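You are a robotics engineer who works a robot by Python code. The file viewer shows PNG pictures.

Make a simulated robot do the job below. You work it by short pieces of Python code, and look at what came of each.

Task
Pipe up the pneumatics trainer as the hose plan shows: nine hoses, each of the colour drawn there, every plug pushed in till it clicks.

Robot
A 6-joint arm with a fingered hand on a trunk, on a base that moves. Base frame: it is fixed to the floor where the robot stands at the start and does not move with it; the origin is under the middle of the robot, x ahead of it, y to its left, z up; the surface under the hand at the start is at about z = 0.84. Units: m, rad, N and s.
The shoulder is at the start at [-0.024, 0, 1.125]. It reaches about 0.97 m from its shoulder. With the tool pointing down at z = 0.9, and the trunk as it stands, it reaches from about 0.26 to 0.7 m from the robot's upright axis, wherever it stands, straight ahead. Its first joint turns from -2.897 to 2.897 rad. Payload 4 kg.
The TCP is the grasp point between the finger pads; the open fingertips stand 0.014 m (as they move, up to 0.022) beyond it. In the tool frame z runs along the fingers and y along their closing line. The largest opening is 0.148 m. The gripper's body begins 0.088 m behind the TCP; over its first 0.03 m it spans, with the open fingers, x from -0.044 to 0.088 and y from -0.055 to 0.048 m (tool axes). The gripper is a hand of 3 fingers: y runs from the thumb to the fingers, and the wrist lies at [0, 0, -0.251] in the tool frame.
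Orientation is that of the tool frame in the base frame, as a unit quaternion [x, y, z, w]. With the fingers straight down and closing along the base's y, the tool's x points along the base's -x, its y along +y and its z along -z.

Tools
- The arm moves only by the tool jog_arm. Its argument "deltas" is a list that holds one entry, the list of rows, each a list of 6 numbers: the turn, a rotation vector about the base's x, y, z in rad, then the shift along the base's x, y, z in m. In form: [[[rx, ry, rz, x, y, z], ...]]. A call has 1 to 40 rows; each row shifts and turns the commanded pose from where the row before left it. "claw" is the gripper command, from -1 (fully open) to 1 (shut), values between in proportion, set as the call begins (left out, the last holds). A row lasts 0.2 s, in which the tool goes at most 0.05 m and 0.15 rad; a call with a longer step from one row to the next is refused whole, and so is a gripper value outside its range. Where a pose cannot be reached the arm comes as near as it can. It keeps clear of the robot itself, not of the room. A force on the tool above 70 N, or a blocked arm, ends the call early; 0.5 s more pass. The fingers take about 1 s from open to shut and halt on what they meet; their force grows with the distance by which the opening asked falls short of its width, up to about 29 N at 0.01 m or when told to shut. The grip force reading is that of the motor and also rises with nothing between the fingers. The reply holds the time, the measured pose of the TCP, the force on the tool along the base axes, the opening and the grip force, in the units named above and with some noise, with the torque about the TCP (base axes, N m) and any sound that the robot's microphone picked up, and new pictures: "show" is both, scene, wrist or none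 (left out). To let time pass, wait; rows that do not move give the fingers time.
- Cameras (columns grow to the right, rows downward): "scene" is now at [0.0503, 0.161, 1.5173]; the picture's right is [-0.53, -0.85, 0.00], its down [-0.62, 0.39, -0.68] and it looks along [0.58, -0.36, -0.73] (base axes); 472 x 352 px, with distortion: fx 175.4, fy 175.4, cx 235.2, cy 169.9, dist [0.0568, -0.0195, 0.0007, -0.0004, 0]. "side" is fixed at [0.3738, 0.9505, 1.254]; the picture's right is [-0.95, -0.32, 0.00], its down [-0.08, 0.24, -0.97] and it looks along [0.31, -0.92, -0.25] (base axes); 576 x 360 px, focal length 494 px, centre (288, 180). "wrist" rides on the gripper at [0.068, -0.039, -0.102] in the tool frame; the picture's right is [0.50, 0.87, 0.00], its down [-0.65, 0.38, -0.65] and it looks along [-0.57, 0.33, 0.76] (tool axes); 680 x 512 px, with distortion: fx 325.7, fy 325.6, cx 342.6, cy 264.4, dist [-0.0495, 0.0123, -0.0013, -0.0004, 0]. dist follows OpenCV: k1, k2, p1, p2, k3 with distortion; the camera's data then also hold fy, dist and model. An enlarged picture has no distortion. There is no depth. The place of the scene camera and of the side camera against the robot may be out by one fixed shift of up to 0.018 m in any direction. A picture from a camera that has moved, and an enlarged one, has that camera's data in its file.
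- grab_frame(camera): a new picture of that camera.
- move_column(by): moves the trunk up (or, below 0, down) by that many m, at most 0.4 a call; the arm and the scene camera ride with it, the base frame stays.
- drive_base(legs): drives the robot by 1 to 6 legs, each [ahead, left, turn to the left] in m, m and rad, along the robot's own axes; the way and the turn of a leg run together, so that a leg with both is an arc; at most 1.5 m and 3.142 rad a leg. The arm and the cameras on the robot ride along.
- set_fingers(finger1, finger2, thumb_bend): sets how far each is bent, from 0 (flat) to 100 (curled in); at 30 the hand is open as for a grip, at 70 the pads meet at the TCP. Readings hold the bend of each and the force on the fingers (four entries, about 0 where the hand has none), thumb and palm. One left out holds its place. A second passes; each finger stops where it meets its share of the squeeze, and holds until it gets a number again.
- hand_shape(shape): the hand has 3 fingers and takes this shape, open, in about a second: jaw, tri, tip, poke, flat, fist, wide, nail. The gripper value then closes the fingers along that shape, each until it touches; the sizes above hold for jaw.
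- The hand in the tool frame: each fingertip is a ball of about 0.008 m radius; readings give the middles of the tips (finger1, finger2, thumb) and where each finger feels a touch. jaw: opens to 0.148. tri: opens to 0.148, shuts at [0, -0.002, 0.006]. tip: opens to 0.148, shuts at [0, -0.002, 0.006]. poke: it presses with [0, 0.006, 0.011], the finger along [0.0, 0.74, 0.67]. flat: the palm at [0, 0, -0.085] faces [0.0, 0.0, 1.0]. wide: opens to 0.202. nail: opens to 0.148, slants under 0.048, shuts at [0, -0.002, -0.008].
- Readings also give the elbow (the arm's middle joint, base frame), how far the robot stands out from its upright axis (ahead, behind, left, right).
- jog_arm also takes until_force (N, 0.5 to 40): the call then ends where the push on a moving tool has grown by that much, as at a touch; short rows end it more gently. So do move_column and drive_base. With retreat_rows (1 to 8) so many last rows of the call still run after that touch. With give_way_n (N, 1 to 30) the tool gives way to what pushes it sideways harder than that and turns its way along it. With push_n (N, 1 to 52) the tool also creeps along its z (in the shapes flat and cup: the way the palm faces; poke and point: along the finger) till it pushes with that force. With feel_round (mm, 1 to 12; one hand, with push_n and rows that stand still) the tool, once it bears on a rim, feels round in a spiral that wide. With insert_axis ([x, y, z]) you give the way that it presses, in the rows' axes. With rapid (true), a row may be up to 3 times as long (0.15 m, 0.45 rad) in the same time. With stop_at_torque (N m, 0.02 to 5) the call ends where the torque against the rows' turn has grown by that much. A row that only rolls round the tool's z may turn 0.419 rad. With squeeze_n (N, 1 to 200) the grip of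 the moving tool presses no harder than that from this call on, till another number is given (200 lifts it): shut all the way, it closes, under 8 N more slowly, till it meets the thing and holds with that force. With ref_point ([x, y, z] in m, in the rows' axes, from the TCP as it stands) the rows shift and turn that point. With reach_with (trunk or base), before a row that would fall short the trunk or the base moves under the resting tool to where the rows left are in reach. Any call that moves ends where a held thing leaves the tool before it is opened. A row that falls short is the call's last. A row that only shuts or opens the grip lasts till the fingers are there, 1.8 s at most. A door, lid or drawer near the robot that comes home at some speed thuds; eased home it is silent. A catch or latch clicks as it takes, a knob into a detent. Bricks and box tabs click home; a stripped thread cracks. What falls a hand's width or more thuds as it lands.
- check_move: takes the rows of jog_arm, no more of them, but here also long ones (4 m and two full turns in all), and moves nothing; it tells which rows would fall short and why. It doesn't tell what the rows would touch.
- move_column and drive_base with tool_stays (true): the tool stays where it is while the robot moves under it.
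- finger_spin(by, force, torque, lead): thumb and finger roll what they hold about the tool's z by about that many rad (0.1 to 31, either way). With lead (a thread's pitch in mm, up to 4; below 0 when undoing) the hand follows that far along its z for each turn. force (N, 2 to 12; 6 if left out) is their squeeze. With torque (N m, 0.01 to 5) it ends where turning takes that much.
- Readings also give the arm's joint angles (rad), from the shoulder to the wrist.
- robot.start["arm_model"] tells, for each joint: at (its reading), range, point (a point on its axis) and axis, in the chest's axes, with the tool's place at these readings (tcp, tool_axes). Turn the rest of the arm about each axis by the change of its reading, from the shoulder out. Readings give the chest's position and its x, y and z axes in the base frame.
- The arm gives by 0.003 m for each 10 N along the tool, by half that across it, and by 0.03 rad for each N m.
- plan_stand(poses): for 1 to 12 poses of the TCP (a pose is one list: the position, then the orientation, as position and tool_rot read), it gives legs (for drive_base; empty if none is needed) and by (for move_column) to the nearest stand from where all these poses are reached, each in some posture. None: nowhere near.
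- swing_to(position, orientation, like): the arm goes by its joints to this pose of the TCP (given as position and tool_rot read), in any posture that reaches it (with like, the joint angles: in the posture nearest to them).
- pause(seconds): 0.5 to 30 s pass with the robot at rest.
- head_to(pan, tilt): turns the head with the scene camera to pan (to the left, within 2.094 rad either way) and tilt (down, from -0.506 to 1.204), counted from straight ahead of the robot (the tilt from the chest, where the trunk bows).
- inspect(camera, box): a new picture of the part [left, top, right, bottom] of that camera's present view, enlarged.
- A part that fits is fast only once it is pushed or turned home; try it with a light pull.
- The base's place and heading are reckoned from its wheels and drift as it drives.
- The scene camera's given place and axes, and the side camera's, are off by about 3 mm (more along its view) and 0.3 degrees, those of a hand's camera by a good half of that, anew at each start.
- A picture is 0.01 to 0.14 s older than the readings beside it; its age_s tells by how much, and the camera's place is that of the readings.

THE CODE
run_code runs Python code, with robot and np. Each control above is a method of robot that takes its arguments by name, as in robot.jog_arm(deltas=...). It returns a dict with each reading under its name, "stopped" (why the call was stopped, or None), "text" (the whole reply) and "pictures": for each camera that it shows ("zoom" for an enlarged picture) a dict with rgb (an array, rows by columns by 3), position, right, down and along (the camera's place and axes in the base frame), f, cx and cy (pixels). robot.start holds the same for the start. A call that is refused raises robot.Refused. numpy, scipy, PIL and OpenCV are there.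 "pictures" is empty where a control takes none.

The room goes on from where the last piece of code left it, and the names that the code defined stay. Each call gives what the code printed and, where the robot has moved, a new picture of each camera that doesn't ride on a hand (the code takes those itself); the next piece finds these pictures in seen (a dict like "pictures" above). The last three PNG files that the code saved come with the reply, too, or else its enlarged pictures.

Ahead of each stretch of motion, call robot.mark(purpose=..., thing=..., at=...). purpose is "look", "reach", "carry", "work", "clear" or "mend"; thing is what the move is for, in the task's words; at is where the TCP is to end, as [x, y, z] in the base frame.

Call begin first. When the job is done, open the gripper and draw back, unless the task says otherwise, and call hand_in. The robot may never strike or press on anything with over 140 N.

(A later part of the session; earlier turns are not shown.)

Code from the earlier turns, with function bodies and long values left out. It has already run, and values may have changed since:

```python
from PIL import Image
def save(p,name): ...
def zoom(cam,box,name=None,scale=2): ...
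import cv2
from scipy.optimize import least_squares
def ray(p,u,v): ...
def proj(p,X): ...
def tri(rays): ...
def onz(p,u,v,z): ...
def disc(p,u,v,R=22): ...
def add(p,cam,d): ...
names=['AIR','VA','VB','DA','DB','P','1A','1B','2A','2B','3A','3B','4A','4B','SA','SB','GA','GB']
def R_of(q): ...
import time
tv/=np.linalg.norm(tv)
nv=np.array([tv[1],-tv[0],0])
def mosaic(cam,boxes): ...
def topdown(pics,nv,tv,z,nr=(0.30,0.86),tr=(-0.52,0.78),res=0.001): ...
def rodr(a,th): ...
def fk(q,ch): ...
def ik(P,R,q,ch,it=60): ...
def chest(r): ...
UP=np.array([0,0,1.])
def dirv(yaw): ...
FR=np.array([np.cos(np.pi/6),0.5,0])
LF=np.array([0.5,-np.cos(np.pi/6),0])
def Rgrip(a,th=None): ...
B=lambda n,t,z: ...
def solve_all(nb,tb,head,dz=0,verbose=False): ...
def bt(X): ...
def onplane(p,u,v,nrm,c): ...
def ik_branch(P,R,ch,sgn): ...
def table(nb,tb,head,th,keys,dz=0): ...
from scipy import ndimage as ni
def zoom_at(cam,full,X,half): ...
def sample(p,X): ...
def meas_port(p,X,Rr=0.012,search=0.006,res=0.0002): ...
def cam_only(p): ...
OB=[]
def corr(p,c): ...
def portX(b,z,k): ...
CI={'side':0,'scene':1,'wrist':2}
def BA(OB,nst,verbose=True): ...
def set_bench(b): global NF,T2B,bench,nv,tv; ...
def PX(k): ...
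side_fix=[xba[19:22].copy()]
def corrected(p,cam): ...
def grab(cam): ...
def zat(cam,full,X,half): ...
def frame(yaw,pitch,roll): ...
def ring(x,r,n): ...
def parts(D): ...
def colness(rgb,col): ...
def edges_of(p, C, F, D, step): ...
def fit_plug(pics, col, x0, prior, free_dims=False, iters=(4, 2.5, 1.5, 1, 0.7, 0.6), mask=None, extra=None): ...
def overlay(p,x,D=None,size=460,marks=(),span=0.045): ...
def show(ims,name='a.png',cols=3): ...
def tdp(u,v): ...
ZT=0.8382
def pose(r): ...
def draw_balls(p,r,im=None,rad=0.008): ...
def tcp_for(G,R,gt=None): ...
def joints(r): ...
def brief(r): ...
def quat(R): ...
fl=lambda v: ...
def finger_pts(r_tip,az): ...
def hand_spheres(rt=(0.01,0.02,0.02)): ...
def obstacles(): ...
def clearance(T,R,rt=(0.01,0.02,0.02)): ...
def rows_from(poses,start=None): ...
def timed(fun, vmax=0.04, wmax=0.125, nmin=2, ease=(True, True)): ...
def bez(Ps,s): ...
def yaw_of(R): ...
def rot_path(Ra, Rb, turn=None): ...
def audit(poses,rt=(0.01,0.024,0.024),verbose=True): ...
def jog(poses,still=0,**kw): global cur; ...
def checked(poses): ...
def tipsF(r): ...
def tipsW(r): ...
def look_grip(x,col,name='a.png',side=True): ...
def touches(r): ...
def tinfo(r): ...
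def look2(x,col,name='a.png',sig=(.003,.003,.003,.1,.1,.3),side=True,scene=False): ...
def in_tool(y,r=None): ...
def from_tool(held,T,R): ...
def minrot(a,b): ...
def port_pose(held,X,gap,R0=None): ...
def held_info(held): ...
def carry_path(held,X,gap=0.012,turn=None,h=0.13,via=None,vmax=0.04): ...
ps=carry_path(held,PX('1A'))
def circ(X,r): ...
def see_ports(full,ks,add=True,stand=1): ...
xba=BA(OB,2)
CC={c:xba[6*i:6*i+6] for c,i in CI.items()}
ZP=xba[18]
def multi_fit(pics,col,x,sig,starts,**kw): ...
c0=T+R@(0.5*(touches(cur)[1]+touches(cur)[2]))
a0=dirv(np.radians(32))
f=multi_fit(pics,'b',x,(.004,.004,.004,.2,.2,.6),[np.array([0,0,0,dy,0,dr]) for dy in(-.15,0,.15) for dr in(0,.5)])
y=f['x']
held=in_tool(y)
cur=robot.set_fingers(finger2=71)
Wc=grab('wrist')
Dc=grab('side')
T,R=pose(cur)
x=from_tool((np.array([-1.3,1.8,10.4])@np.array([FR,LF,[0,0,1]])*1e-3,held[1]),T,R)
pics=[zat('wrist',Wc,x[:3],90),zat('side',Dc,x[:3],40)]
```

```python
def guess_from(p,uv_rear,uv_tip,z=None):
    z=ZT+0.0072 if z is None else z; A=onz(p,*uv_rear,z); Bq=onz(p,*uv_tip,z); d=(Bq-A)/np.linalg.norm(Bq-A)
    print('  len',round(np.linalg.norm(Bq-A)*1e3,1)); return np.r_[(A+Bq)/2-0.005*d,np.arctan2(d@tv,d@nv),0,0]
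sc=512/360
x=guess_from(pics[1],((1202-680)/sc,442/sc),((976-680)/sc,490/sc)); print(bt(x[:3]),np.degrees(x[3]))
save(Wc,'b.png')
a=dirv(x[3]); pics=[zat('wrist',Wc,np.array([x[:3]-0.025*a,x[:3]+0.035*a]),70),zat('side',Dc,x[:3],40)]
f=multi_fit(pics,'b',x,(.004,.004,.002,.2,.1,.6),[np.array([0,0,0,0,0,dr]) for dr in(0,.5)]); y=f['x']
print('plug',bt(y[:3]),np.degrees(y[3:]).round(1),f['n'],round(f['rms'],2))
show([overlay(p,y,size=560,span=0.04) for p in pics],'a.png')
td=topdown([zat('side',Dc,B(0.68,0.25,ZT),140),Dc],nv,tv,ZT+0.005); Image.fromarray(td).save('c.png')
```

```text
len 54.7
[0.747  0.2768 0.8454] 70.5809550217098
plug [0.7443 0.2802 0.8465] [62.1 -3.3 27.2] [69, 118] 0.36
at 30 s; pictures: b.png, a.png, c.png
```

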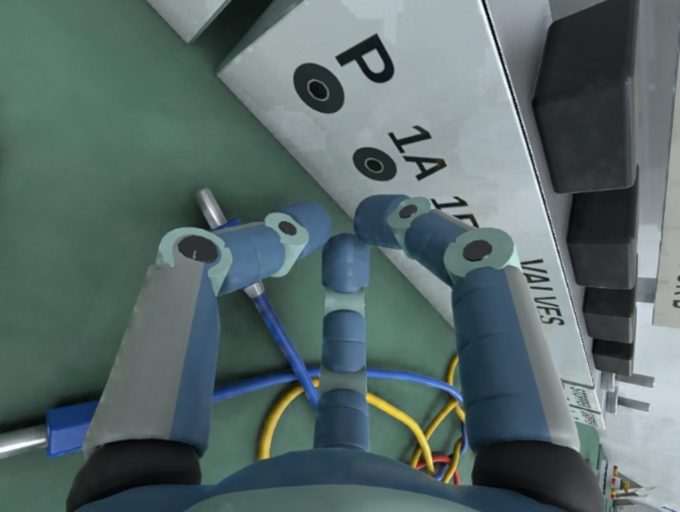

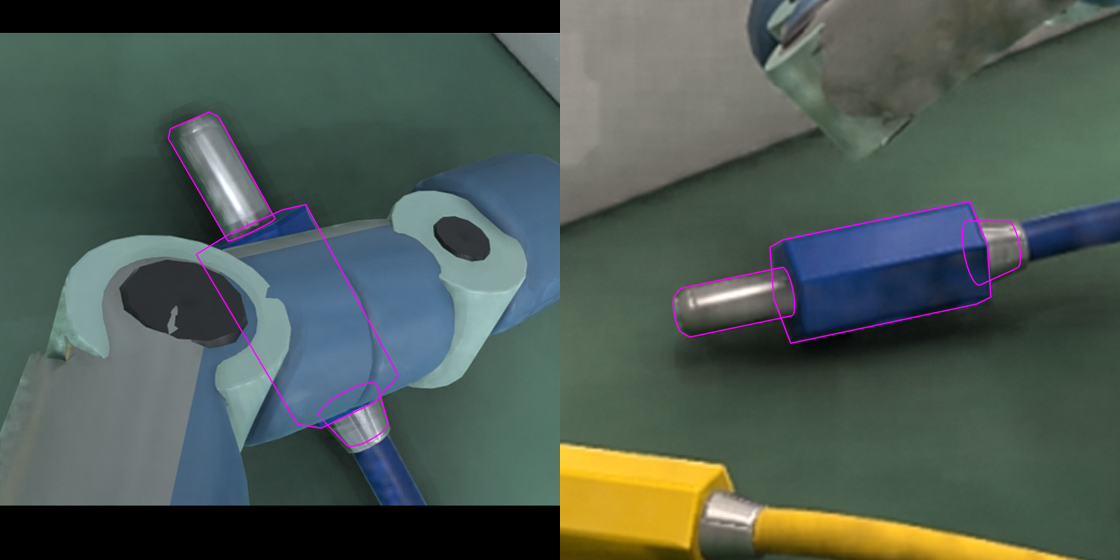

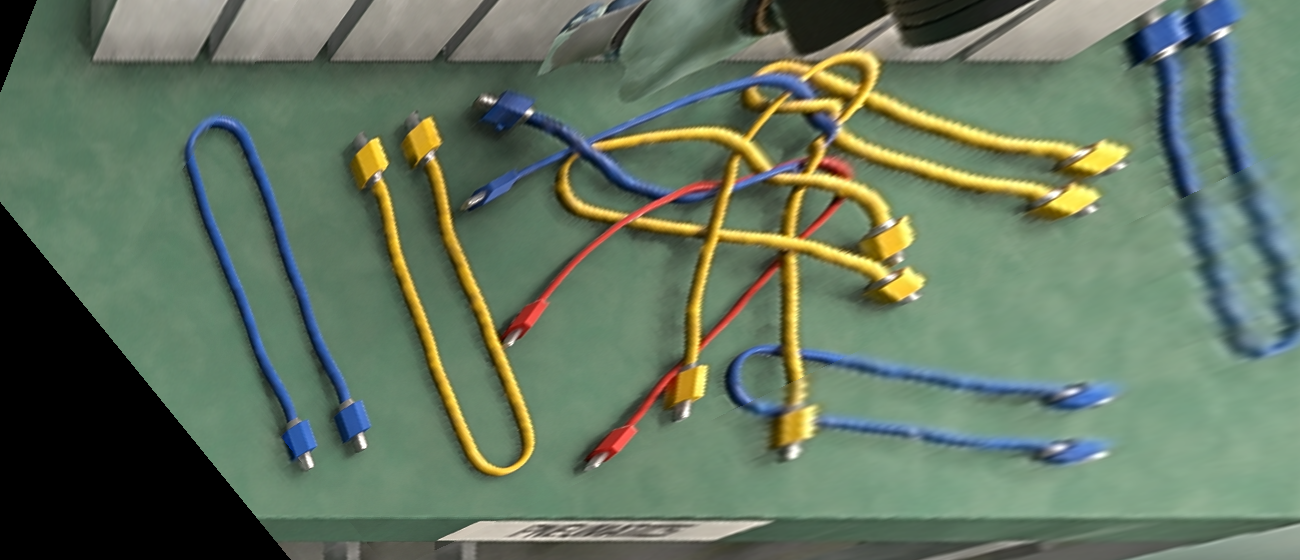

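```python
T,R=pose(cur)
for uv in[(195,247),(286,228)]:
    X=onplane(Wc,*uv,R[:,0],R[:,0]@T+0.010); print(R.T@(X-T))
def finger_pts(r_tip,az):
    e=np.array([np.cos(az),np.sin(az),0]); s=np.clip((r_tip-0.012)/0.070,0,1)
    k1=0.053+s*0.012; k2=0.029+s*0.05
    P=[e*0.036+[0,0,-0.088],e*k1+[0,0,-0.038],e*k2+[0,0,-0.010],e*r_tip+[0,0,0.008]]
    return [(P[i]*(1-w)+P[i+1]*w,0.012 if i<2 else 0.009) for i in range(3) for w in(0,.33,.67,1)]
Gt=-0.0085*FR+np.array([0,0,0.006])
def grasp_pose(x,back=0.008,h=0.0135):
    a=dirv(x[3]); G=x[:3]-back*a; G[2]=ZT+h; R=Rgrip(a); return tcp_for(G,R),R,a
xp=y.copy(); Tg,Rg,a=grasp_pose(xp); Tl=Tg+0.022*UP-0.022*a
Ta,Ra=pose(cur); rp=rot_path(Ra,Rg)
ps=timed(lambda s:(bez([Ta,Ta-0.03*nv+0.012*UP,Tl],s),rp(s)))
audit(ps,(0.016,0.023,0.023)); print(clearance(Tg,Rg,(0.016,0.023,0.023)))
```

```text
[ 0.01   -0.0478 -0.0377]
[ 0.01   -0.0268 -0.0142]
audit {'n': 12.0, 'err': 0.0, 'lim': 0.436, 'j5': 0.66, 'dq': 0.236, 'box': 0.029, 'table': 0.023} q_end [ 0.36  0.72  1.85 -1.52 -0.76  1.68]
(np.float64(0.034223371644828485), np.float64(0.0009323043108501183))
at 30 s; pictures: none, as the robot has not moved
```

```python
robot.mark(purpose='mend',thing='blue hose plug',at=fl(Tg))
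cur=robot.set_fingers(finger1=66,finger2=62,thumb_bend=62)
jog(ps)
f,pics=look2(xp,'b',sig=(.003,.003,.001,.1,.05,.2))
```

```text
t 33.6 stopped None TCP [0.7304 0.2544 0.8838] F [ 0.3 -0.7  0.9] q [ 0.36  0.72  1.85 -1.51 -0.75  1.67]
  bend [66.0, 62.0, 61.0] ff [0.0, 0.0, 0.0, 0.0, 0.0, 0.0] gf 0.0 tips [[0.0141, 0.008, 0.0064], [-0.0205, 0.0115, 0.0057], [0.0002, -0.0224, 0.0054]]
  >> joints allow a turn about the tool's z of: [1.222, -4.712]
  miss mm [-0.4 -0.3 -0.2] mrad [-1.8  1.  -2.6]
plug [0.7419 0.2805 0.8478] [60.8 -5.1 23.5] [107, 114] 0.35
at 34 s; pictures: scene, side, a.png
```

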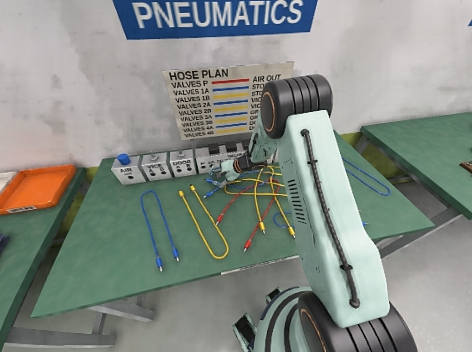

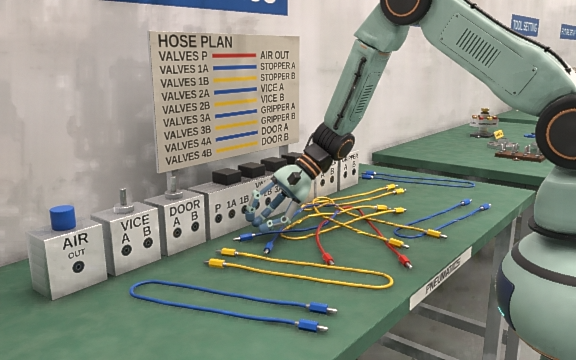

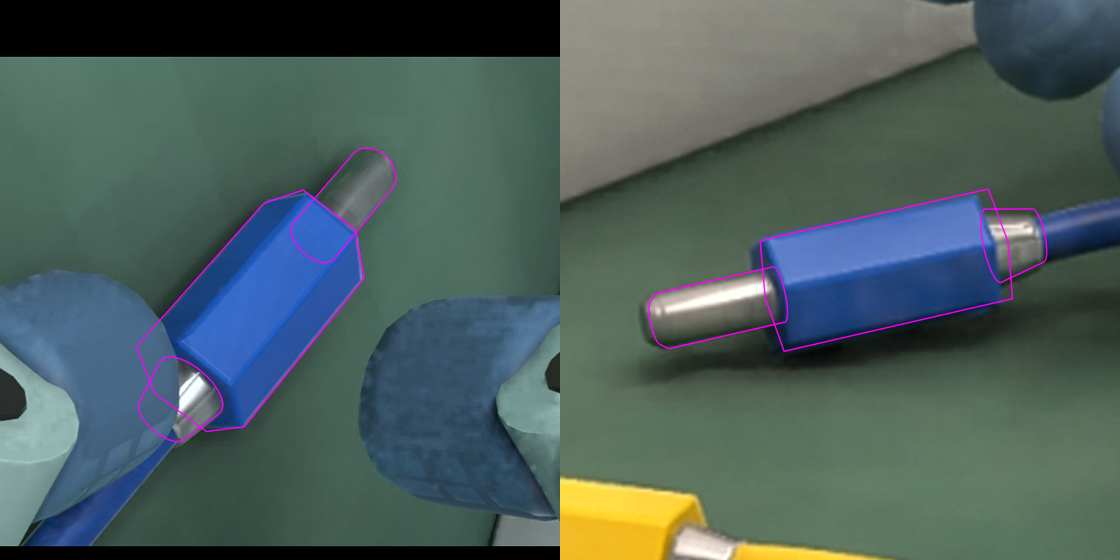

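```python
xp=f['x'].copy(); Tg,Rg,a=grasp_pose(xp); Ta,Ra=pose(cur); rp=rot_path(Ra,Rg)
jog(timed(lambda s:(bez([Ta,Tg+0.014*UP,Tg],s),rp(s)),vmax=0.014,nmin=3)); tinfo(cur)
print('tips above table mm',((tipsW(cur)[:,2]-ZT)*1e3).round(1))
cur=robot.set_fingers(finger2=68,thumb_bend=68); brief(cur); print(tipsF(cur).round(1)); tinfo(cur)
f,pics=look2(xp,'b',sig=(.003,.003,.002,.1,.1,.3)); held=in_tool(f['x']); held_info(held)
```

```text
t 34.8 stopped None TCP [0.7396 0.2739 0.8621] F [0.3 0.8 0.5] q [ 0.31  0.77  1.81 -1.44 -0.73  1.65]
  bend [66.0, 62.0, 61.0] ff [0.0, 0.1, 0.1, 0.0, 0.5, 0.0] gf 0.2 tips [[0.0141, 0.008, 0.0064], [-0.0205, 0.0115, 0.0057], [0.0002, -0.0224, 0.0054]]
  >> touch: [-, -, [-0.0041, -0.025, 0.0154]]
  >> joints allow a turn about the tool's z of: [1.222, -4.538]
  miss mm [ 1.1 -0.6  0.1] mrad [-1.2  1.9  3.6]
  touch th [-16.1  19.6  15.4] h 1.7
tips above table mm [31.6 11.2 12.1]
t 36.0 stopped None TCP [0.7397 0.275  0.8629] F [ 0.9 -0.5  1.3] q [ 0.31  0.77  1.81 -1.44 -0.73  1.65]
  bend [66.0, 70.0, 68.0] ff [0.0, 8.4, 0.0, 0.1, 10.9, 0.0] gf 9.8 tips [[0.0141, 0.008, 0.0064], [-0.007, 0.0056, 0.0048], [0.0006, -0.0169, 0.009]]
  >> mean force: [-0.24, -0.2, 0.65]
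  >> touch: [-, [-0.0061, 0.0015, 0.0069], [-0.0017, -0.0142, 0.0097]]
[[16.2  0.1  6.4]
 [-3.3 -8.3  4.8]
 [-7.9 14.9  9. ]]
  touch f2 [-4.5 -4.3  6.9] h 16.7
  touch th [-8.6 11.4  9.7] h 11.8
plug [0.7404 0.2812 0.8491] [56.5 -8.6 25.5] [48, 65] 0.46
held c [-6.4  2.4 13.5] pitch-in-hand 33.4 yaw -4.6
   f2 touch in plug [-3.9 -4.1  7.8] tip [-4.6 -6.7 11.6]
   th touch in plug [-5.   7.9 -3.5] tip [-5.6 11.4 -4.2]
at 36 s; pictures: scene, side, a.png
```

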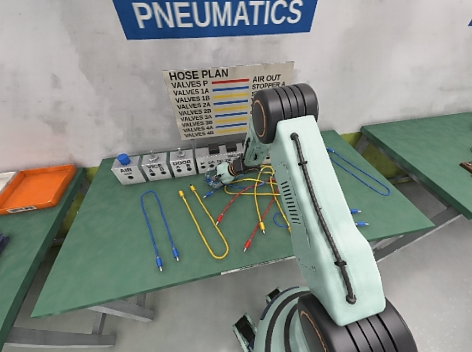

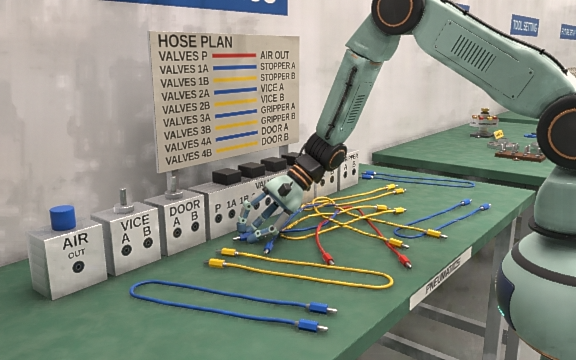

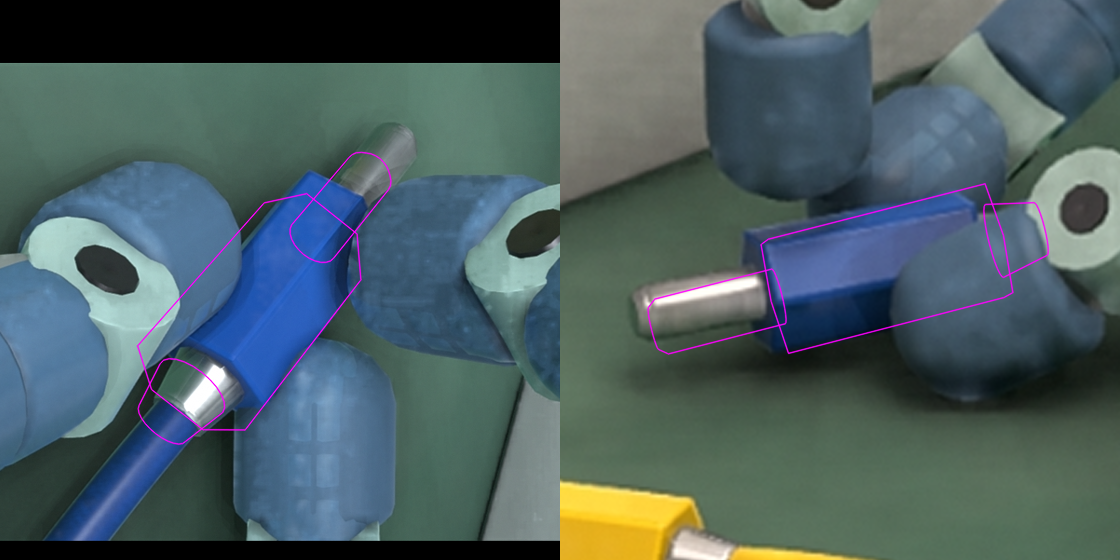

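```python
def colness(rgb,col):
    f=rgb.astype(np.float32); R,G,Bc=f[...,0],f[...,1],f[...,2]; s=f.max(2)+12
    if col=='y': return (np.minimum(R,G*1.25)-Bc)/s
    if col=='r': return (R-np.maximum(G,Bc))/s
    v=(Bc-0.5*(R+G))/s; ratio=(G-R)/np.maximum(Bc-R,8)
    return np.clip(v*1.25,0,0.7)*np.clip((0.50-ratio)/0.14,0.35,1)
def coarse(pics,col,x,rng=0.006,ang=0.2):
    # region score: the body's colour inside its outline, not round it
    pre=[]
    for p in pics:
        ppm=p['f']/((x[:3]-p['position'])@p['along'])*1e-3; m=(colness(p['rgb'],col)>0.45).astype(np.float32); pre.append(ni.gaussian_filter(m,0.5*ppm))
    g=np.random.default_rng(0); n=260
    th=g.uniform(0,2*np.pi,n); rr=0.0068*np.sqrt(g.uniform(0,1,n)); inside=np.c_[g.uniform(-.0135,.0135,n),rr*np.cos(th),rr*np.sin(th)]
    stem=np.c_[np.linspace(0.021,0.029,10),np.zeros(10),np.zeros(10)]
    def sc(v):
        F=frame(*v[3:]); s=0
        for p,m in zip(pics,pre):
            S=lambda L:(lambda u:ni.map_coordinates(m,[u[:,1]-.5,u[:,0]-.5],order=1,mode='nearest'))(proj(p,v[:3]+L@F.T))
            s+=S(inside).mean()-0.2*S(stem).mean()
        return s-0.01*np.sum(((v[:3]-x[:3])/rng)**2)-0.01*np.sum(((v[3:5]-x[3:5])/ang)**2)
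    from scipy.optimize import minimize
    sca=np.r_[[rng]*3,ang,ang]; o=minimize(lambda u:-sc(np.r_[x[:5]+u*sca,x[5]]),np.zeros(5),method='Nelder-Mead',options=dict(maxfev=400,initial_simplex=np.r_[np.zeros((1,5)),0.5*np.eye(5)]))
    return np.r_[x[:5]+o.x*sca,x[5]]
def robust_fit(pics,col,x,sig,da=(-0.003,0,0.003),dr=(0,0.35,0.7),dy=(0,)):
    best=None; a=frame(*x[3:])[:,0]; sig=np.array(sig)
    starts=[np.r_[d*a,yy,0,r_] for d in da for r_ in dr for yy in dy]
    for d in starts:
        f=fit_plug(pics,col,x+d,sig); sc=sum(f['n'])*max(0.02,0.62-f['rms'])
        if best is None or sc>best[0]: best=(sc,f)
    f=fit_plug(pics,col,best[1]['x'],sig*1.5,iters=(1.5,1,0.7,0.5)); return f
def show_fit(pics,f,name='a.png',marks=(),size=560,span=0.035):
    y=f['x']; print('plug',bt(y[:3]),np.degrees(y[3:]).round(1),f['n'],round(f['rms'],2))
    show([overlay(p,y,size=size,span=span,marks=marks) for p in pics],name)
t0=time.time(); f=robust_fit(pics,'b',xp,(.003,.003,.002,.1,.1,.3)); print(time.time()-t0); show_fit(pics,f); held=in_tool(f['x']); held_info(held)
Image.fromarray((np.clip(colness(pics[0]['rgb'],'b'),0,1)*255).astype(np.uint8)).save('b.png')
```

```text
20.637200117111206
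plug [0.7437 0.2846 0.8481] [61.1 -2.6 64.2] [83, 49] 0.37
held c [-4.1  1.2 17.5] pitch-in-hand 39.4 yaw 0.0
   f2 touch in plug [-8.5  3.3  7.8] tip [-9.3  3.7 12.4]
   th touch in plug [-8.9  5.8 -8.6] tip [ -9.    8.2 -11.3]
at 36 s; pictures: a.png, b.png
```

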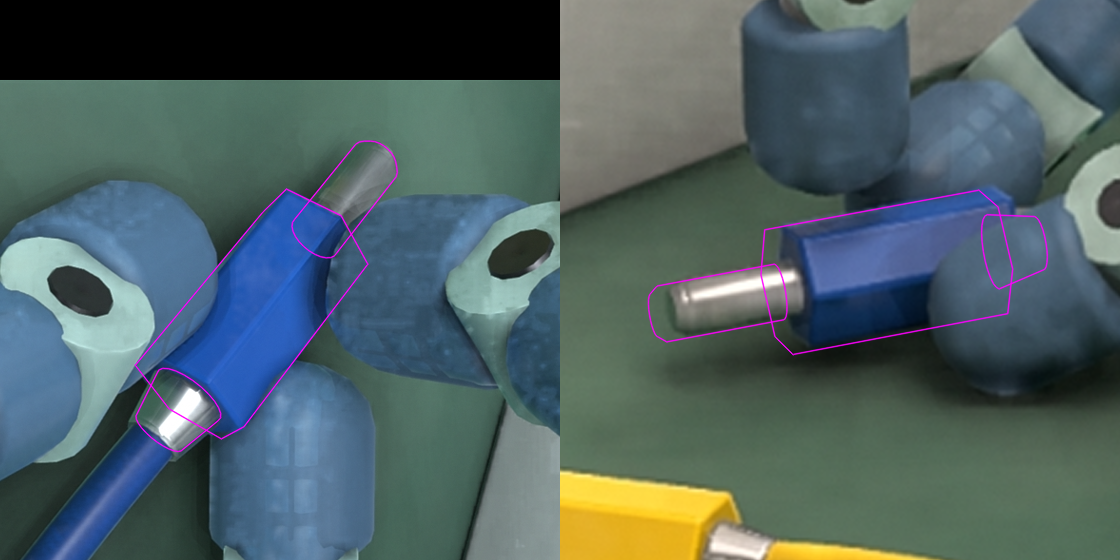

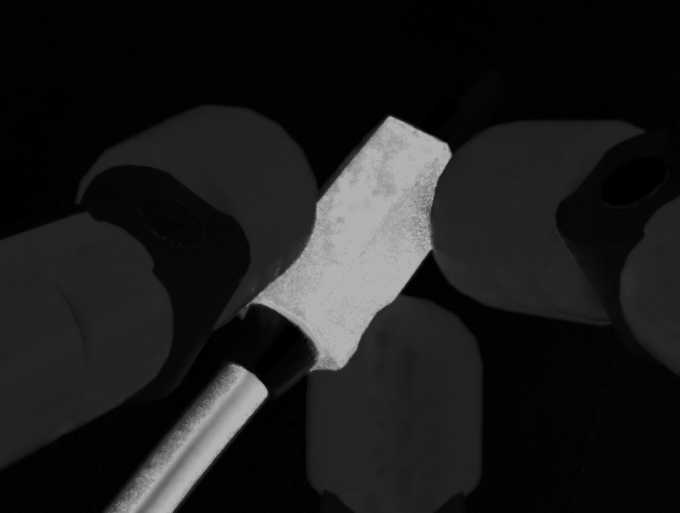

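```python
def reg_wrist(full,k):
    # shift of the hand camera that puts the ports it sees at their places
    i=names.index(k); ks=[names[j] for j in range(max(0,i-3),min(18,i+2))]; M=[]
    for kk in ks:
        X=PX(kk); uv=proj(full,X)[0]
        if (X-full['position'])@full['along']<0.05 or not(20<uv[0]<660 and 20<uv[1]<492): continue
        raw=zoom_at('wrist',full,circ(X,0.02),57); p=corrected(raw,'wrist'); m=meas_port(p,X,Rr=0.011,search=0.005)
        if m and m['n']>=30 and abs(m['r']-0.011)<0.0008:
            M.append((kk,p,m))
            if m['n']>=50: OB.append(('wrist',STAND,kk,cam_only(raw),m['uv']))
    def res(d):
        o=[d/0.003]
        for kk,p,m in M:
            q=dict(p,position=p['position']+d); Y=onplane(q,*m['uv'],nv,NF); w=1 if kk==k else 0.4
            o.append(w*bt(Y-PX(kk))[1:]/0.0001); s=(NF-q['position']@nv)/(NF-p['position']@nv); o.append([(m['r']*s-RING)/0.00004*(m['n']/72)**3])
        return np.concatenate(o)
    d=least_squares(res,np.zeros(3),x_scale=1e-3).x
    print('  wrist reg',(bt(d)*1e3).round(1),[(kk,round(m['r']*1e3,2),int(m['n'])) for kk,p,m in M]); return d
RING=0.011; STAND=1
def reg_far(p,k):
    X=PX(k); i=names.index(k); ds=[]
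    for kk in [names[j] for j in range(max(0,i-1),min(18,i+2))]:
        X=PX(kk); uv=proj(p,X)[0]; H,W=p['rgb'].shape[:2]
        if not(30<uv[0]<W-30 and 30<uv[1]<H-30): continue
        m=meas_port(p,X,Rr=0.011,search=0.004)
        if m and m['n']>=30 and abs(m['r']-0.011)<0.0005:
            d=X-m['X']; ds.append((m['n']**3,d-p['along']*(d@p['along'])))
    d=sum(w*v for w,v in ds)/sum(w for w,v in ds) if ds else np.zeros(3)
    print('  ',p['cam'],'reg',(bt(d)*1e3).round(1),len(ds)); return d
def look_port(k,col,use=('side',),name='a.png',**kw):
    global held,dW
    Wc=grab('wrist'); dW=reg_wrist(Wc,k); T,R=pose(cur); x=from_tool(held,T,R); a=frame(*x[3:])[:,0]
    p=zat('wrist',Wc,np.array([x[:3]-0.025*a,x[:3]+0.04*a,PX(k)]),70); p['position']=p['position']+dW; pics=[p]
    for cam in use:
        q=zat(cam,grab(cam),PX(k)-0.01*nv,45 if cam=='side' else 36); q['position']=q['position']+reg_far(q,k); pics.append(q)
    x[:3]+=dW
    f=robust_fit(pics,col,x,(.003,.003,.003,.1,.1,.3),**dict(dict(da=(0,),dr=(0,0.35,-0.35)),**kw)); y=f['x']; show_fit(pics,f,name,marks=[circ(PX(k),0.004)],span=0.04)
    tip=y[:3]+0.030*frame(*y[3:])[:,0]; print('  TIP vs port mm',(bt(tip-PX(k))*1e3).round(1))
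    y=y.copy(); y[:3]-=dW; held=in_tool(y); held_info(held); return f,pics
ps=carry_path(held,PX('1A'),h=0.07,vmax=0.03); au=audit(ps,(0.016,0.015,0.015))
robot.mark(purpose='carry',thing='blue hose plug to VALVES 1A',at=fl(ps[-1][0]))
jog(ps); tinfo(cur)
f,pics=look_port('1A','b')
```

```text
audit {'n': 12.0, 'err': 0.0, 'lim': 0.399, 'j5': 0.565, 'dq': 0.254, 'box': 0.028, 'table': 0.019} q_end [-0.03  0.63  2.03  0.58 -0.58  0.8 ]
t 38.7 stopped None TCP [0.7535 0.2582 0.8946] F [-0.3 -0.3 -0.6] q [-0.03  0.64  2.03  0.58 -0.58  0.8 ]
  bend [66.0, 64.0, 69.0] ff [1.1, 0.1, 0.2, 0.1, 1.8, 0.1] gf 2.1 tips [[0.0155, 0.0067, 0.0044], [-0.0154, 0.0088, 0.0082], [0.0004, -0.0141, 0.0084]]
  >> touch: [[0.013, 0.0008, 0.0057], -, [0.0003, -0.0113, 0.0075]]
  >> joints allow a turn about the tool's z of: [2.094, -3.84]
  miss mm [-1.2 -0.1 -2.2] mrad [-3.1  3.1 -2.5]
  touch f1 [11.7  5.8  5.7] h 61.7
  touch th [-5.4  9.9  7.5] h 47.4
  wrist reg [ 1.5  0.1 -0.8] [('P', np.float64(11.15), 72), ('1A', np.float64(11.19), 68)]
   side reg [-0.   0.  -0.2] 2
plug [0.7652 0.2601 0.8845] [ 22.2  -4.7 105.1] [84, 24] 0.46
  TIP vs port mm [-14.7  11.9  -0.5]
held c [-0.6  1.8 13.9] pitch-in-hand 34.5 yaw 22.3
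   f1 touch in plug [ 1.7 13.5 -6.9] tip [ 1.9 19.3 -3.9]
   th touch in plug [ -4.3  -2.7 -10.2] tip [ -3.4  -4.8 -12. ]
at 39 s; pictures: scene, side, a.png
```

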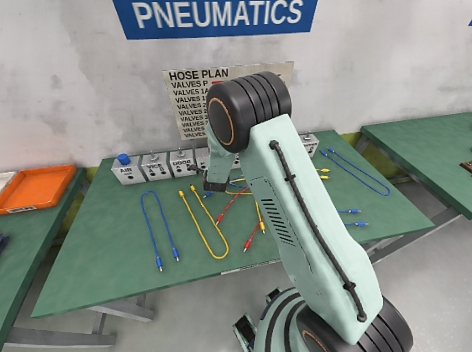

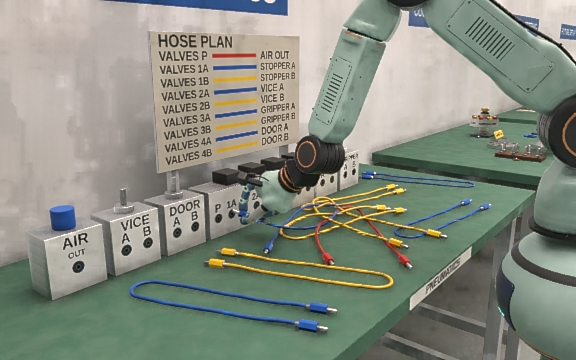

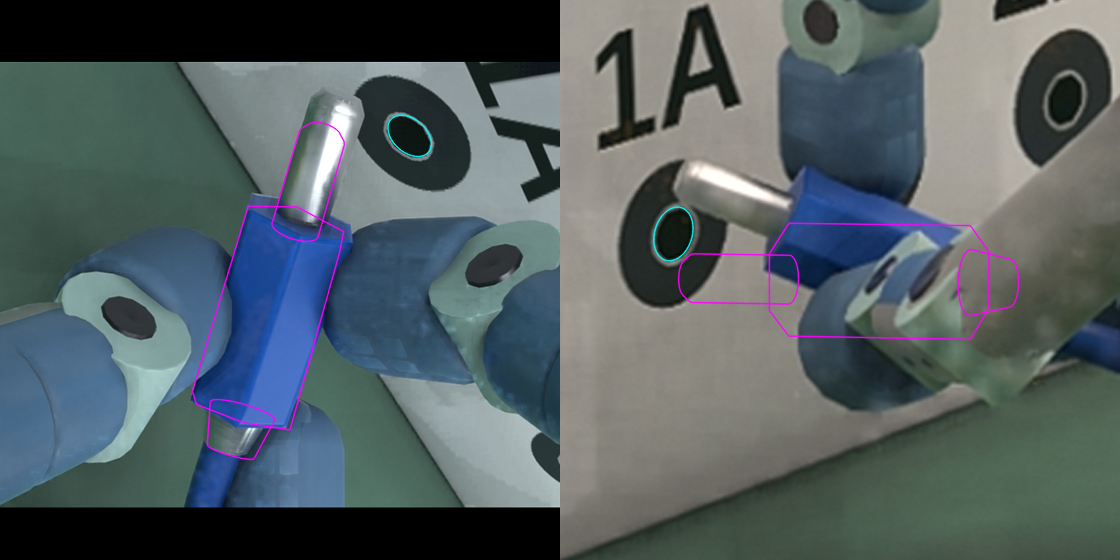

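```python
robot.mark(purpose='mend',thing='blue hose plug',at=fl(pose(cur)[0]))
cur=robot.set_fingers(finger1=69,finger2=67,thumb_bend=69); brief(cur); print(tipsF(cur).round(1)); tinfo(cur)
def raw_views(X,name='a.png',hw=90):
    pics=[zat('wrist',grab('wrist'),X,hw),zat('side',grab('side'),X,45)]
    show([cv2.resize(p['rgb'],(int(p['rgb'].shape[1]*512/p['rgb'].shape[0]),512)) for p in pics],name); return pics
T,R=pose(cur); pics=raw_views(T+R@[0,0,0.018])
```

```text
t 40.0 stopped None TCP [0.753  0.2585 0.8949] F [-0.5 -0.9 -0.7] q [-0.03  0.64  2.03  0.58 -0.58  0.8 ]
  bend [67.0, 66.0, 68.0] ff [6.0, 0.3, 0.1, 0.1, 6.5, 0.0] gf 6.8 tips [[0.0091, 0.0048, 0.0099], [-0.0131, 0.0067, 0.0068], [0.0001, -0.0157, 0.008]]
  >> mean force: [-0.21, -0.62, -0.11]
  >> touch: [[0.0076, -0.0003, 0.0089], [-0.006, 0.003, 0.0084], [0.0011, -0.013, 0.0074]]
[[ 10.3   0.4   9.9]
 [ -8.  -12.4   6.8]
 [ -7.8  13.6   8. ]]
  touch f1 [6.4 4.1 8.9] h 56.0
  touch f2 [-3.7 -5.6  8.4] h 48.5
  touch th [-5.5 11.8  7.4] h 47.7
at 41 s; pictures: scene, side, a.png
```

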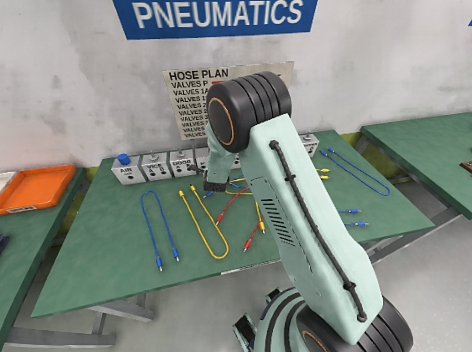

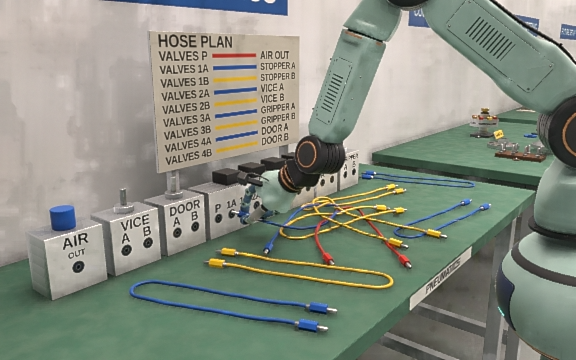

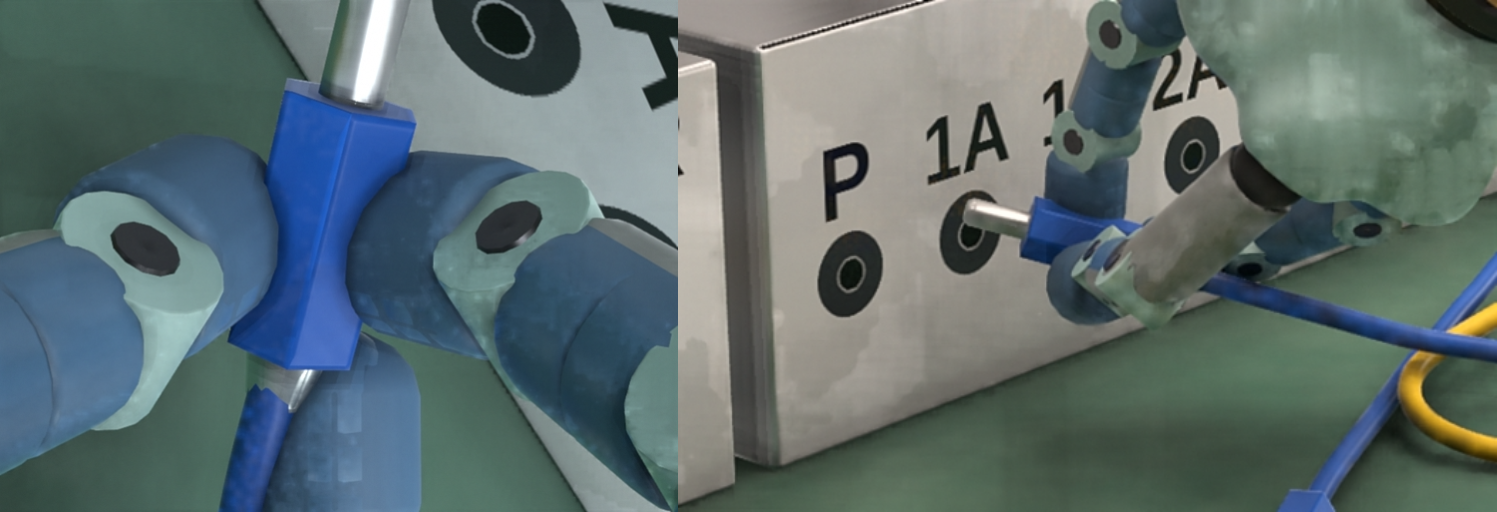

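```python
def port_pics(k,use=('side',)):
    global dW
    Wc=grab('wrist'); dW=reg_wrist(Wc,k); T,R=pose(cur)
    p=zat('wrist',Wc,np.array([T+R@[0,0,-0.008],T+R@[0,0,0.05],PX(k)]),70); p['position']=p['position']+dW; pics=[p]
    for cam in use:
        q=zat(cam,grab(cam),PX(k)-0.01*nv,45 if cam=='side' else 36); q['position']=q['position']+reg_far(q,k); pics.append(q)
    return pics
def finish_look(k,pics,f,name='a.png'):
    global held
    y=f['x']; show_fit(pics,f,name,marks=[circ(PX(k),0.004)],span=0.04)
    tip=y[:3]+0.030*frame(*y[3:])[:,0]; print('  TIP vs port mm',(bt(tip-PX(k))*1e3).round(1))
    y=y.copy(); y[:3]-=dW; held=in_tool(y); held_info(held)
pics=port_pics('1A'); T,R=pose(cur); tc=touches(cur); x=np.r_[T+R@(0.5*(tc[0]+tc[2]))+dW,np.radians(30),np.radians(15),0]
x=coarse(pics,'b',x); print(bt(x[:3]),np.degrees(x[3:]))
f=robust_fit(pics,'b',x,(.003,.003,.003,.15,.15,.4),da=(-.002,.002),dr=(0,.35,.7)); finish_look('1A',pics,f)
```

```text
wrist reg [-0.5 -0.   0.1] [('P', np.float64(10.93), 72), ('1A', np.float64(10.97), 70)]
   side reg [-0.   0.  -0.2] 2
[0.7618 0.2653 0.8918] [41.2262 13.8857  0.    ]
plug [0.7637 0.2643 0.8891] [44.8 20.9 -6. ] [95, 69] 0.3
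  TIP vs port mm [-24.   24.5  17.3]
held c [ 2.6  5.9 12.3] pitch-in-hand 68.0 yaw 41.2
   f1 touch in plug [ 0.5 -1.7  5.1] tip [ 1.  -6.8  6.9]
   f2 touch in plug [-13.1  -3.4   2.1] tip [-21.   -5.4   2.5]
   th touch in plug [-3.2 10.7 -1.1] tip [-3.4 12.9 -3. ]
at 41 s; pictures: a.png
```

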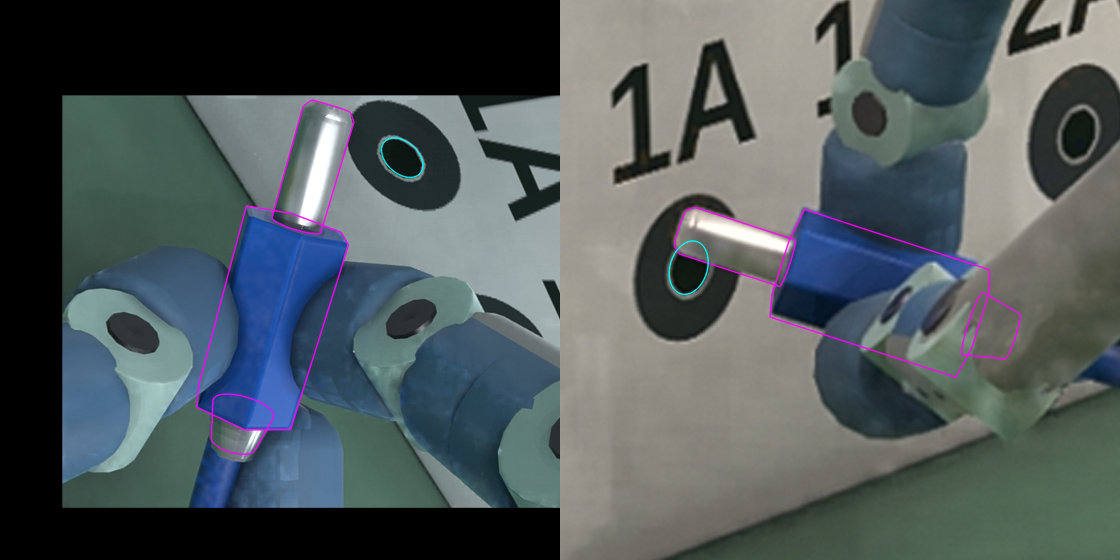

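```python
Ta,Ra=pose(cur); low=tipsW(cur)[:,2].min()-ZT; Tb=Ta-0.018*nv+0.008*tv-(low-0.0135)*UP
robot.mark(purpose='mend',thing='blue hose plug',at=fl(Tb))
jog(timed(lambda s:(bez([Ta,Tb+0.02*UP,Tb],s),Ra),vmax=0.016,nmin=3)); tinfo(cur)
cur=robot.set_fingers(finger1=63,finger2=62,thumb_bend=62); brief(cur); tinfo(cur)
T,R=pose(cur); pics=raw_views(T+R@[0,0,0.018],hw=110)
```

```text
t 42.0 stopped None TCP [0.7364 0.2661 0.864 ] F [ 0.2 -0.9  0.8] q [-0.06  0.7   2.05  0.56 -0.66  0.86]
  bend [68.0, 66.0, 69.0] ff [8.4, 1.8, 0.0, 0.0, 12.8, 0.0] gf 12.0 tips [[0.0074, 0.0065, 0.0082], [-0.0128, 0.0071, 0.008], [0.0005, -0.012, 0.0049]]
  >> touch: [[0.0058, 0.004, 0.0083], [-0.0071, 0.0065, 0.0093], [0.0012, -0.0091, 0.0068]]
  >> joints allow a turn about the tool's z of: [2.094, -3.84]
  miss mm [ 1.3 -0.4  1.2] mrad [ 0.6 -1.6  4.9]
  touch f1 [ 7.  -0.6  8.3] h 25.9
  touch f2 [-2.9 -9.2  9.3] h 17.7
  touch th [-3.5  8.5  6.8] h 18.7
t 43.1 stopped None TCP [0.7361 0.2662 0.864 ] F [ 0.1 -0.3  1.5] q [-0.06  0.7   2.05  0.56 -0.66  0.86]
  bend [63.0, 63.0, 61.0] ff [0.0, 0.1, 0.0, 0.1, 0.1, 0.0] gf 0.2 tips [[0.0177, 0.0095, 0.0067], [-0.0181, 0.0111, 0.0056], [-0.0007, -0.0239, 0.0062]]
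  >> mean force: [0.42, 0.27, 0.98]
at 43 s; pictures: scene, side, a.png
```

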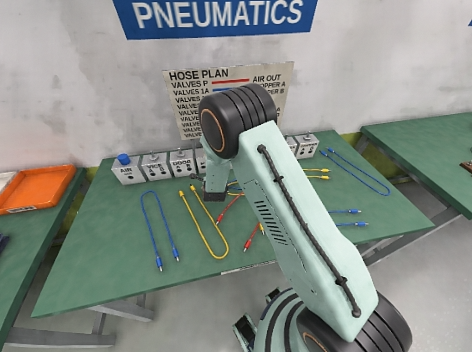

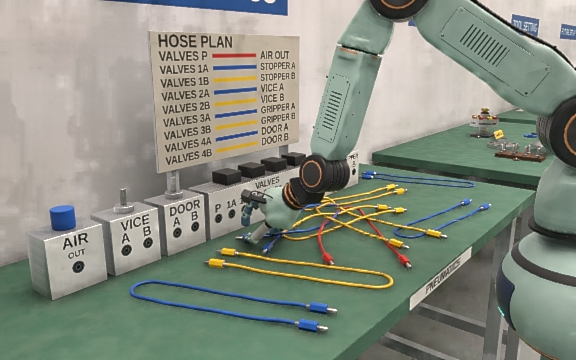

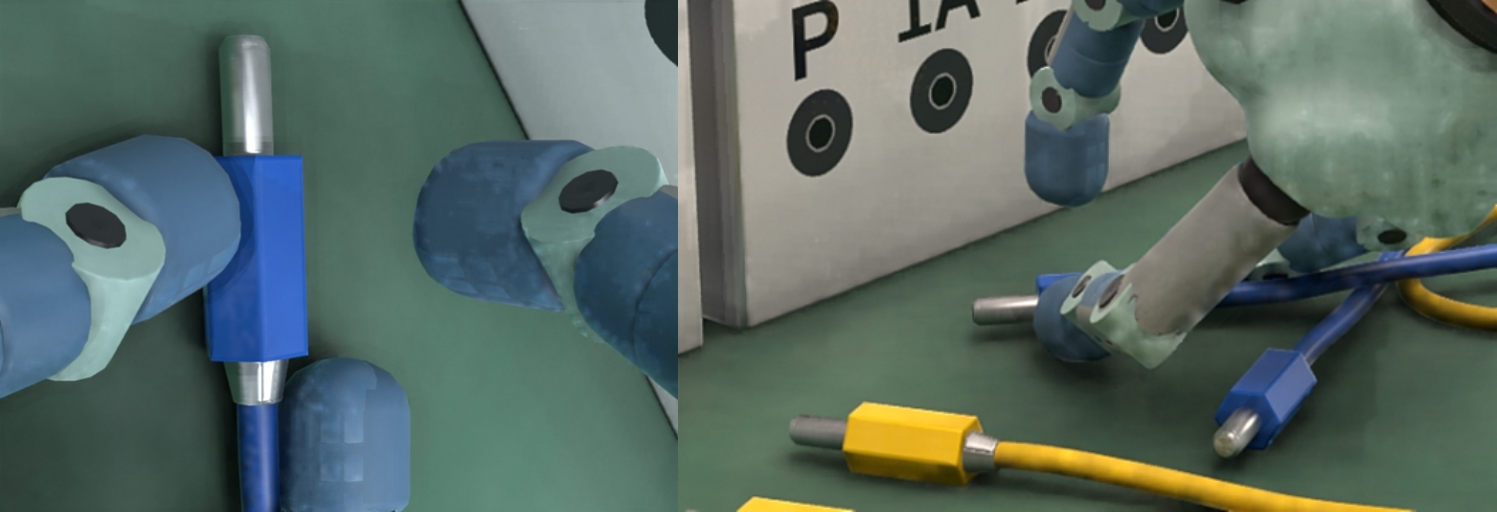

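```python
x=guess_from(pics[0],(259,403),(245,36)); print(bt(x[:3]),np.degrees(x[3]))
f=robust_fit(pics[:1],'b',x,(.004,.004,.0008,.2,.03,.6),da=(0,),dr=(0,.5)); show_fit(pics,f); xp=f['x'].copy()
Tg,Rg,a=grasp_pose(xp,back=0.008,h=0.0152); Ta,Ra=pose(cur); rp=rot_path(Ra,Rg)
ps=timed(lambda s:(bez([Ta,Ta+0.035*UP,Tg+0.035*UP-0.01*a,Tg+0.016*UP-0.016*a],s),rp(np.clip((s-0.15)/0.8,0,1)))); audit(ps,(0.021,0.023,0.023))
```

```text
len 51.1
[0.7422 0.2729 0.8454] 49.42118167103666
plug [0.7431 0.2728 0.8445] [49.3 -0.5 58.5] [131] 0.19
audit {'n': 9.0, 'err': 0.0, 'lim': 0.45, 'j5': 0.58, 'dq': 0.258, 'box': 0.043, 'table': 0.018} q_end [ 0.31  0.68  1.98 -1.14 -0.66  1.52]
at 43 s; pictures: a.png
```

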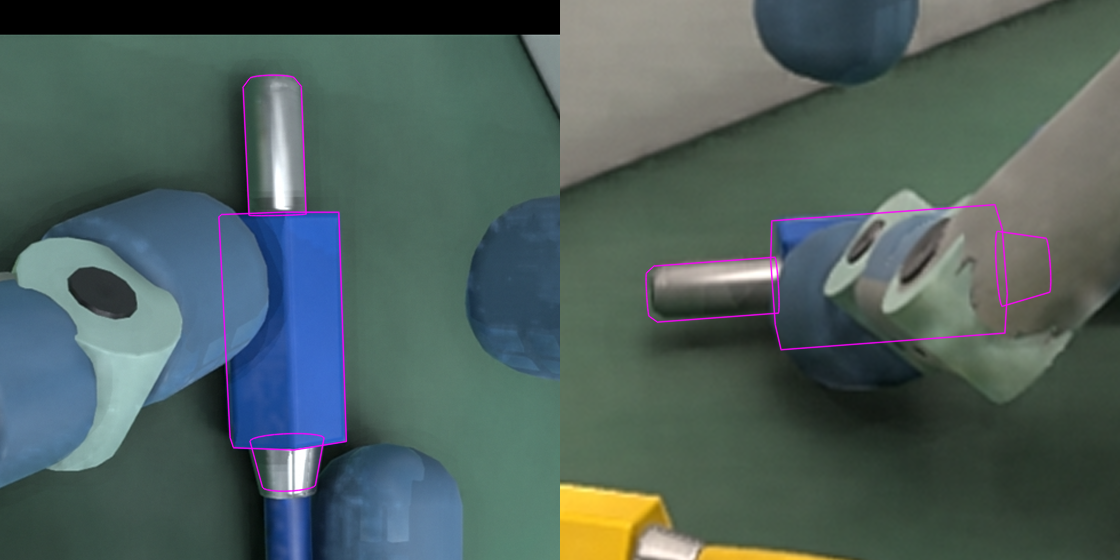

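```python
def tips_in_plug(T,R,x): F=frame(x[3],0,0); return np.array([F.T@(T+R@np.array(t)-x[:3]) for t in cur['fingertips']])*1e3
lft=np.cross(UP,a)
fun=lambda s:(bez([Ta,0.5*(Ta+Tg)+0.004*UP,Tg],s),rp(s))
for s in np.linspace(0,1,5): print(tips_in_plug(*fun(s),xp).round(1).tolist())
```

```text
[[2.6, -12.2, 30.8], [-25.1, -9.6, 8.2], [3.8, 16.7, 5.9]]
[[6.0, -9.6, 32.0], [-21.9, -12.8, 9.6], [0.7, 19.0, 7.3]]
[[8.6, -6.5, 32.2], [-18.1, -15.5, 10.1], [-2.8, 20.4, 7.8]]
[[10.6, -3.0, 31.5], [-13.9, -17.5, 9.5], [-6.7, 20.9, 7.3]]
[[11.6, 0.6, 29.7], [-9.4, -18.7, 8.0], [-10.6, 20.3, 5.8]]
at 43 s; pictures: none, as the robot has not moved
```

```python
def BA(OB,nst,verbose=True):
    b0=[0.803,-0.16,-0.361]; x0=np.r_[np.zeros(18),0.885,np.tile(b0,nst)]
    grp={}
    for o in OB:
        key=(o[0],o[1],tuple(np.round(o[3]['position'],3))); grp[key]=grp.get(key,0)+1
    def res(x):
        out=[]
        for cam,s,k,p,uv in OB:
            X=portX(x[19+3*s:22+3*s],x[18],k); q=corr(p,x[6*CI[cam]:6*CI[cam]+6]); D=np.linalg.norm(X-q['position'])
            out.append((proj(q,X)[0]-uv)/p['f']*D/np.hypot(0.0004,0.0006*D))
        pr=[x[0:3]/0.012,x[3:6]/0.005,x[6:9]/0.012,x[9:12]/0.005,x[12:15]/0.002,x[15:18]/0.003,[(x[18]-0.885)/0.0003]]
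        for s in range(1,nst): pr.append((x[19+3*s:22+3*s]-x[16+3*s:19+3*s])/[0.006,0.006,0.006])
        return np.r_[np.concatenate(out),np.concatenate(pr)]
    f=least_squares(res,x0,loss='soft_l1',x_scale=1e-3); x=f.x
    if verbose:
        sd=np.sqrt(np.diag(np.linalg.inv(f.jac.T@f.jac))); print('rms',np.sqrt(np.mean(f.fun[:2*len(OB)]**2)))
        for c in CI: print(c,(x[6*CI[c]:6*CI[c]+6]*1e3).round(1),(sd[6*CI[c]:6*CI[c]+6]*1e3).round(1))
        print('z',x[18],'bench',x[19:].reshape(-1,3),sd[-3:])
    return x
def recal():
    global xba,CC,ZP
    xba=BA(OB,STAND+1); CC={c:xba[6*i:6*i+6] for c,i in CI.items()}; ZP=xba[18]; side_fix[0]=xba[19:22].copy(); set_bench(xba[19+3*STAND:22+3*STAND]); print(NF,T2B)
recal(); ZT=0.840
T,R=pose(cur); p=zat('wrist',grab('wrist'),T+R@[0,0,0.018],110); x=guess_from(p,(259,403),(245,36),0.847)
f=robust_fit([p],'b',x,(.004,.004,.0003,.2,.03,.6),da=(0,),dr=(0,)); xp=f['x'].copy(); print(bt(xp[:3]),np.degrees(xp[3:]),f['rms'])
Tg,Rg,a=grasp_pose(xp,back=0.008,h=0.0138); Ta,Ra=pose(cur); rp=rot_path(Ra,Rg)
jog(timed(lambda s:(bez([Ta,0.5*(Ta+Tg)+0.005*UP,Tg],s),rp(s)))); tinfo(cur)
print(tips_in_plug(*pose(cur),xp).round(1))
```

```text
rms 0.3079654383283289
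side [-4.1  4.4  4.6 -2.9 -0.6  1.5] [4.  4.6 2.5 3.5 3.1 4.1]
scene [-1.7  2.4 14.4  8.4  0.4  3.1] [1.7 1.9 0.7 2.1 2.  1.8]
wrist [ 0.9 -1.2 -3.9 -0.7  1.7  0.3] [0.7 0.5 0.4 1.  1.9 1.9]
z 0.8849491329020929 bench [[ 0.8025 -0.1597 -0.3616]
 [ 0.8017 -0.1596 -0.3609]] [0.0003 0.0005 0.0024]
0.8064132568560716 0.13378899841248232
  len 51.2
[0.7421 0.273  0.8469] [49.3463 -0.4918 -1.6483] 0.19334291199945486
t 45.3 stopped None TCP [0.7368 0.268  0.8624] F [ 0.6 -0.6 -0.2] q [ 0.28  0.73  1.93 -1.1  -0.66  1.5 ]
  bend [63.0, 62.0, 61.0] ff [0.0, 0.0, 0.1, 0.0, 0.1, 0.0] gf 0.0 tips [[0.0179, 0.01, 0.0065], [-0.0194, 0.0108, 0.0064], [0.0006, -0.0232, 0.0049]]
  >> joints allow a turn about the tool's z of: [1.396, -4.538]
  miss mm [-0.8  0.2 -1.7] mrad [ 5.8 -0.5 -4. ]
[[ 11.3   0.9  26.5]
 [-10.1 -18.3   2.7]
 [-10.8  21.2   4. ]]
at 45 s; pictures: scene, side, 229_zoom.png
```

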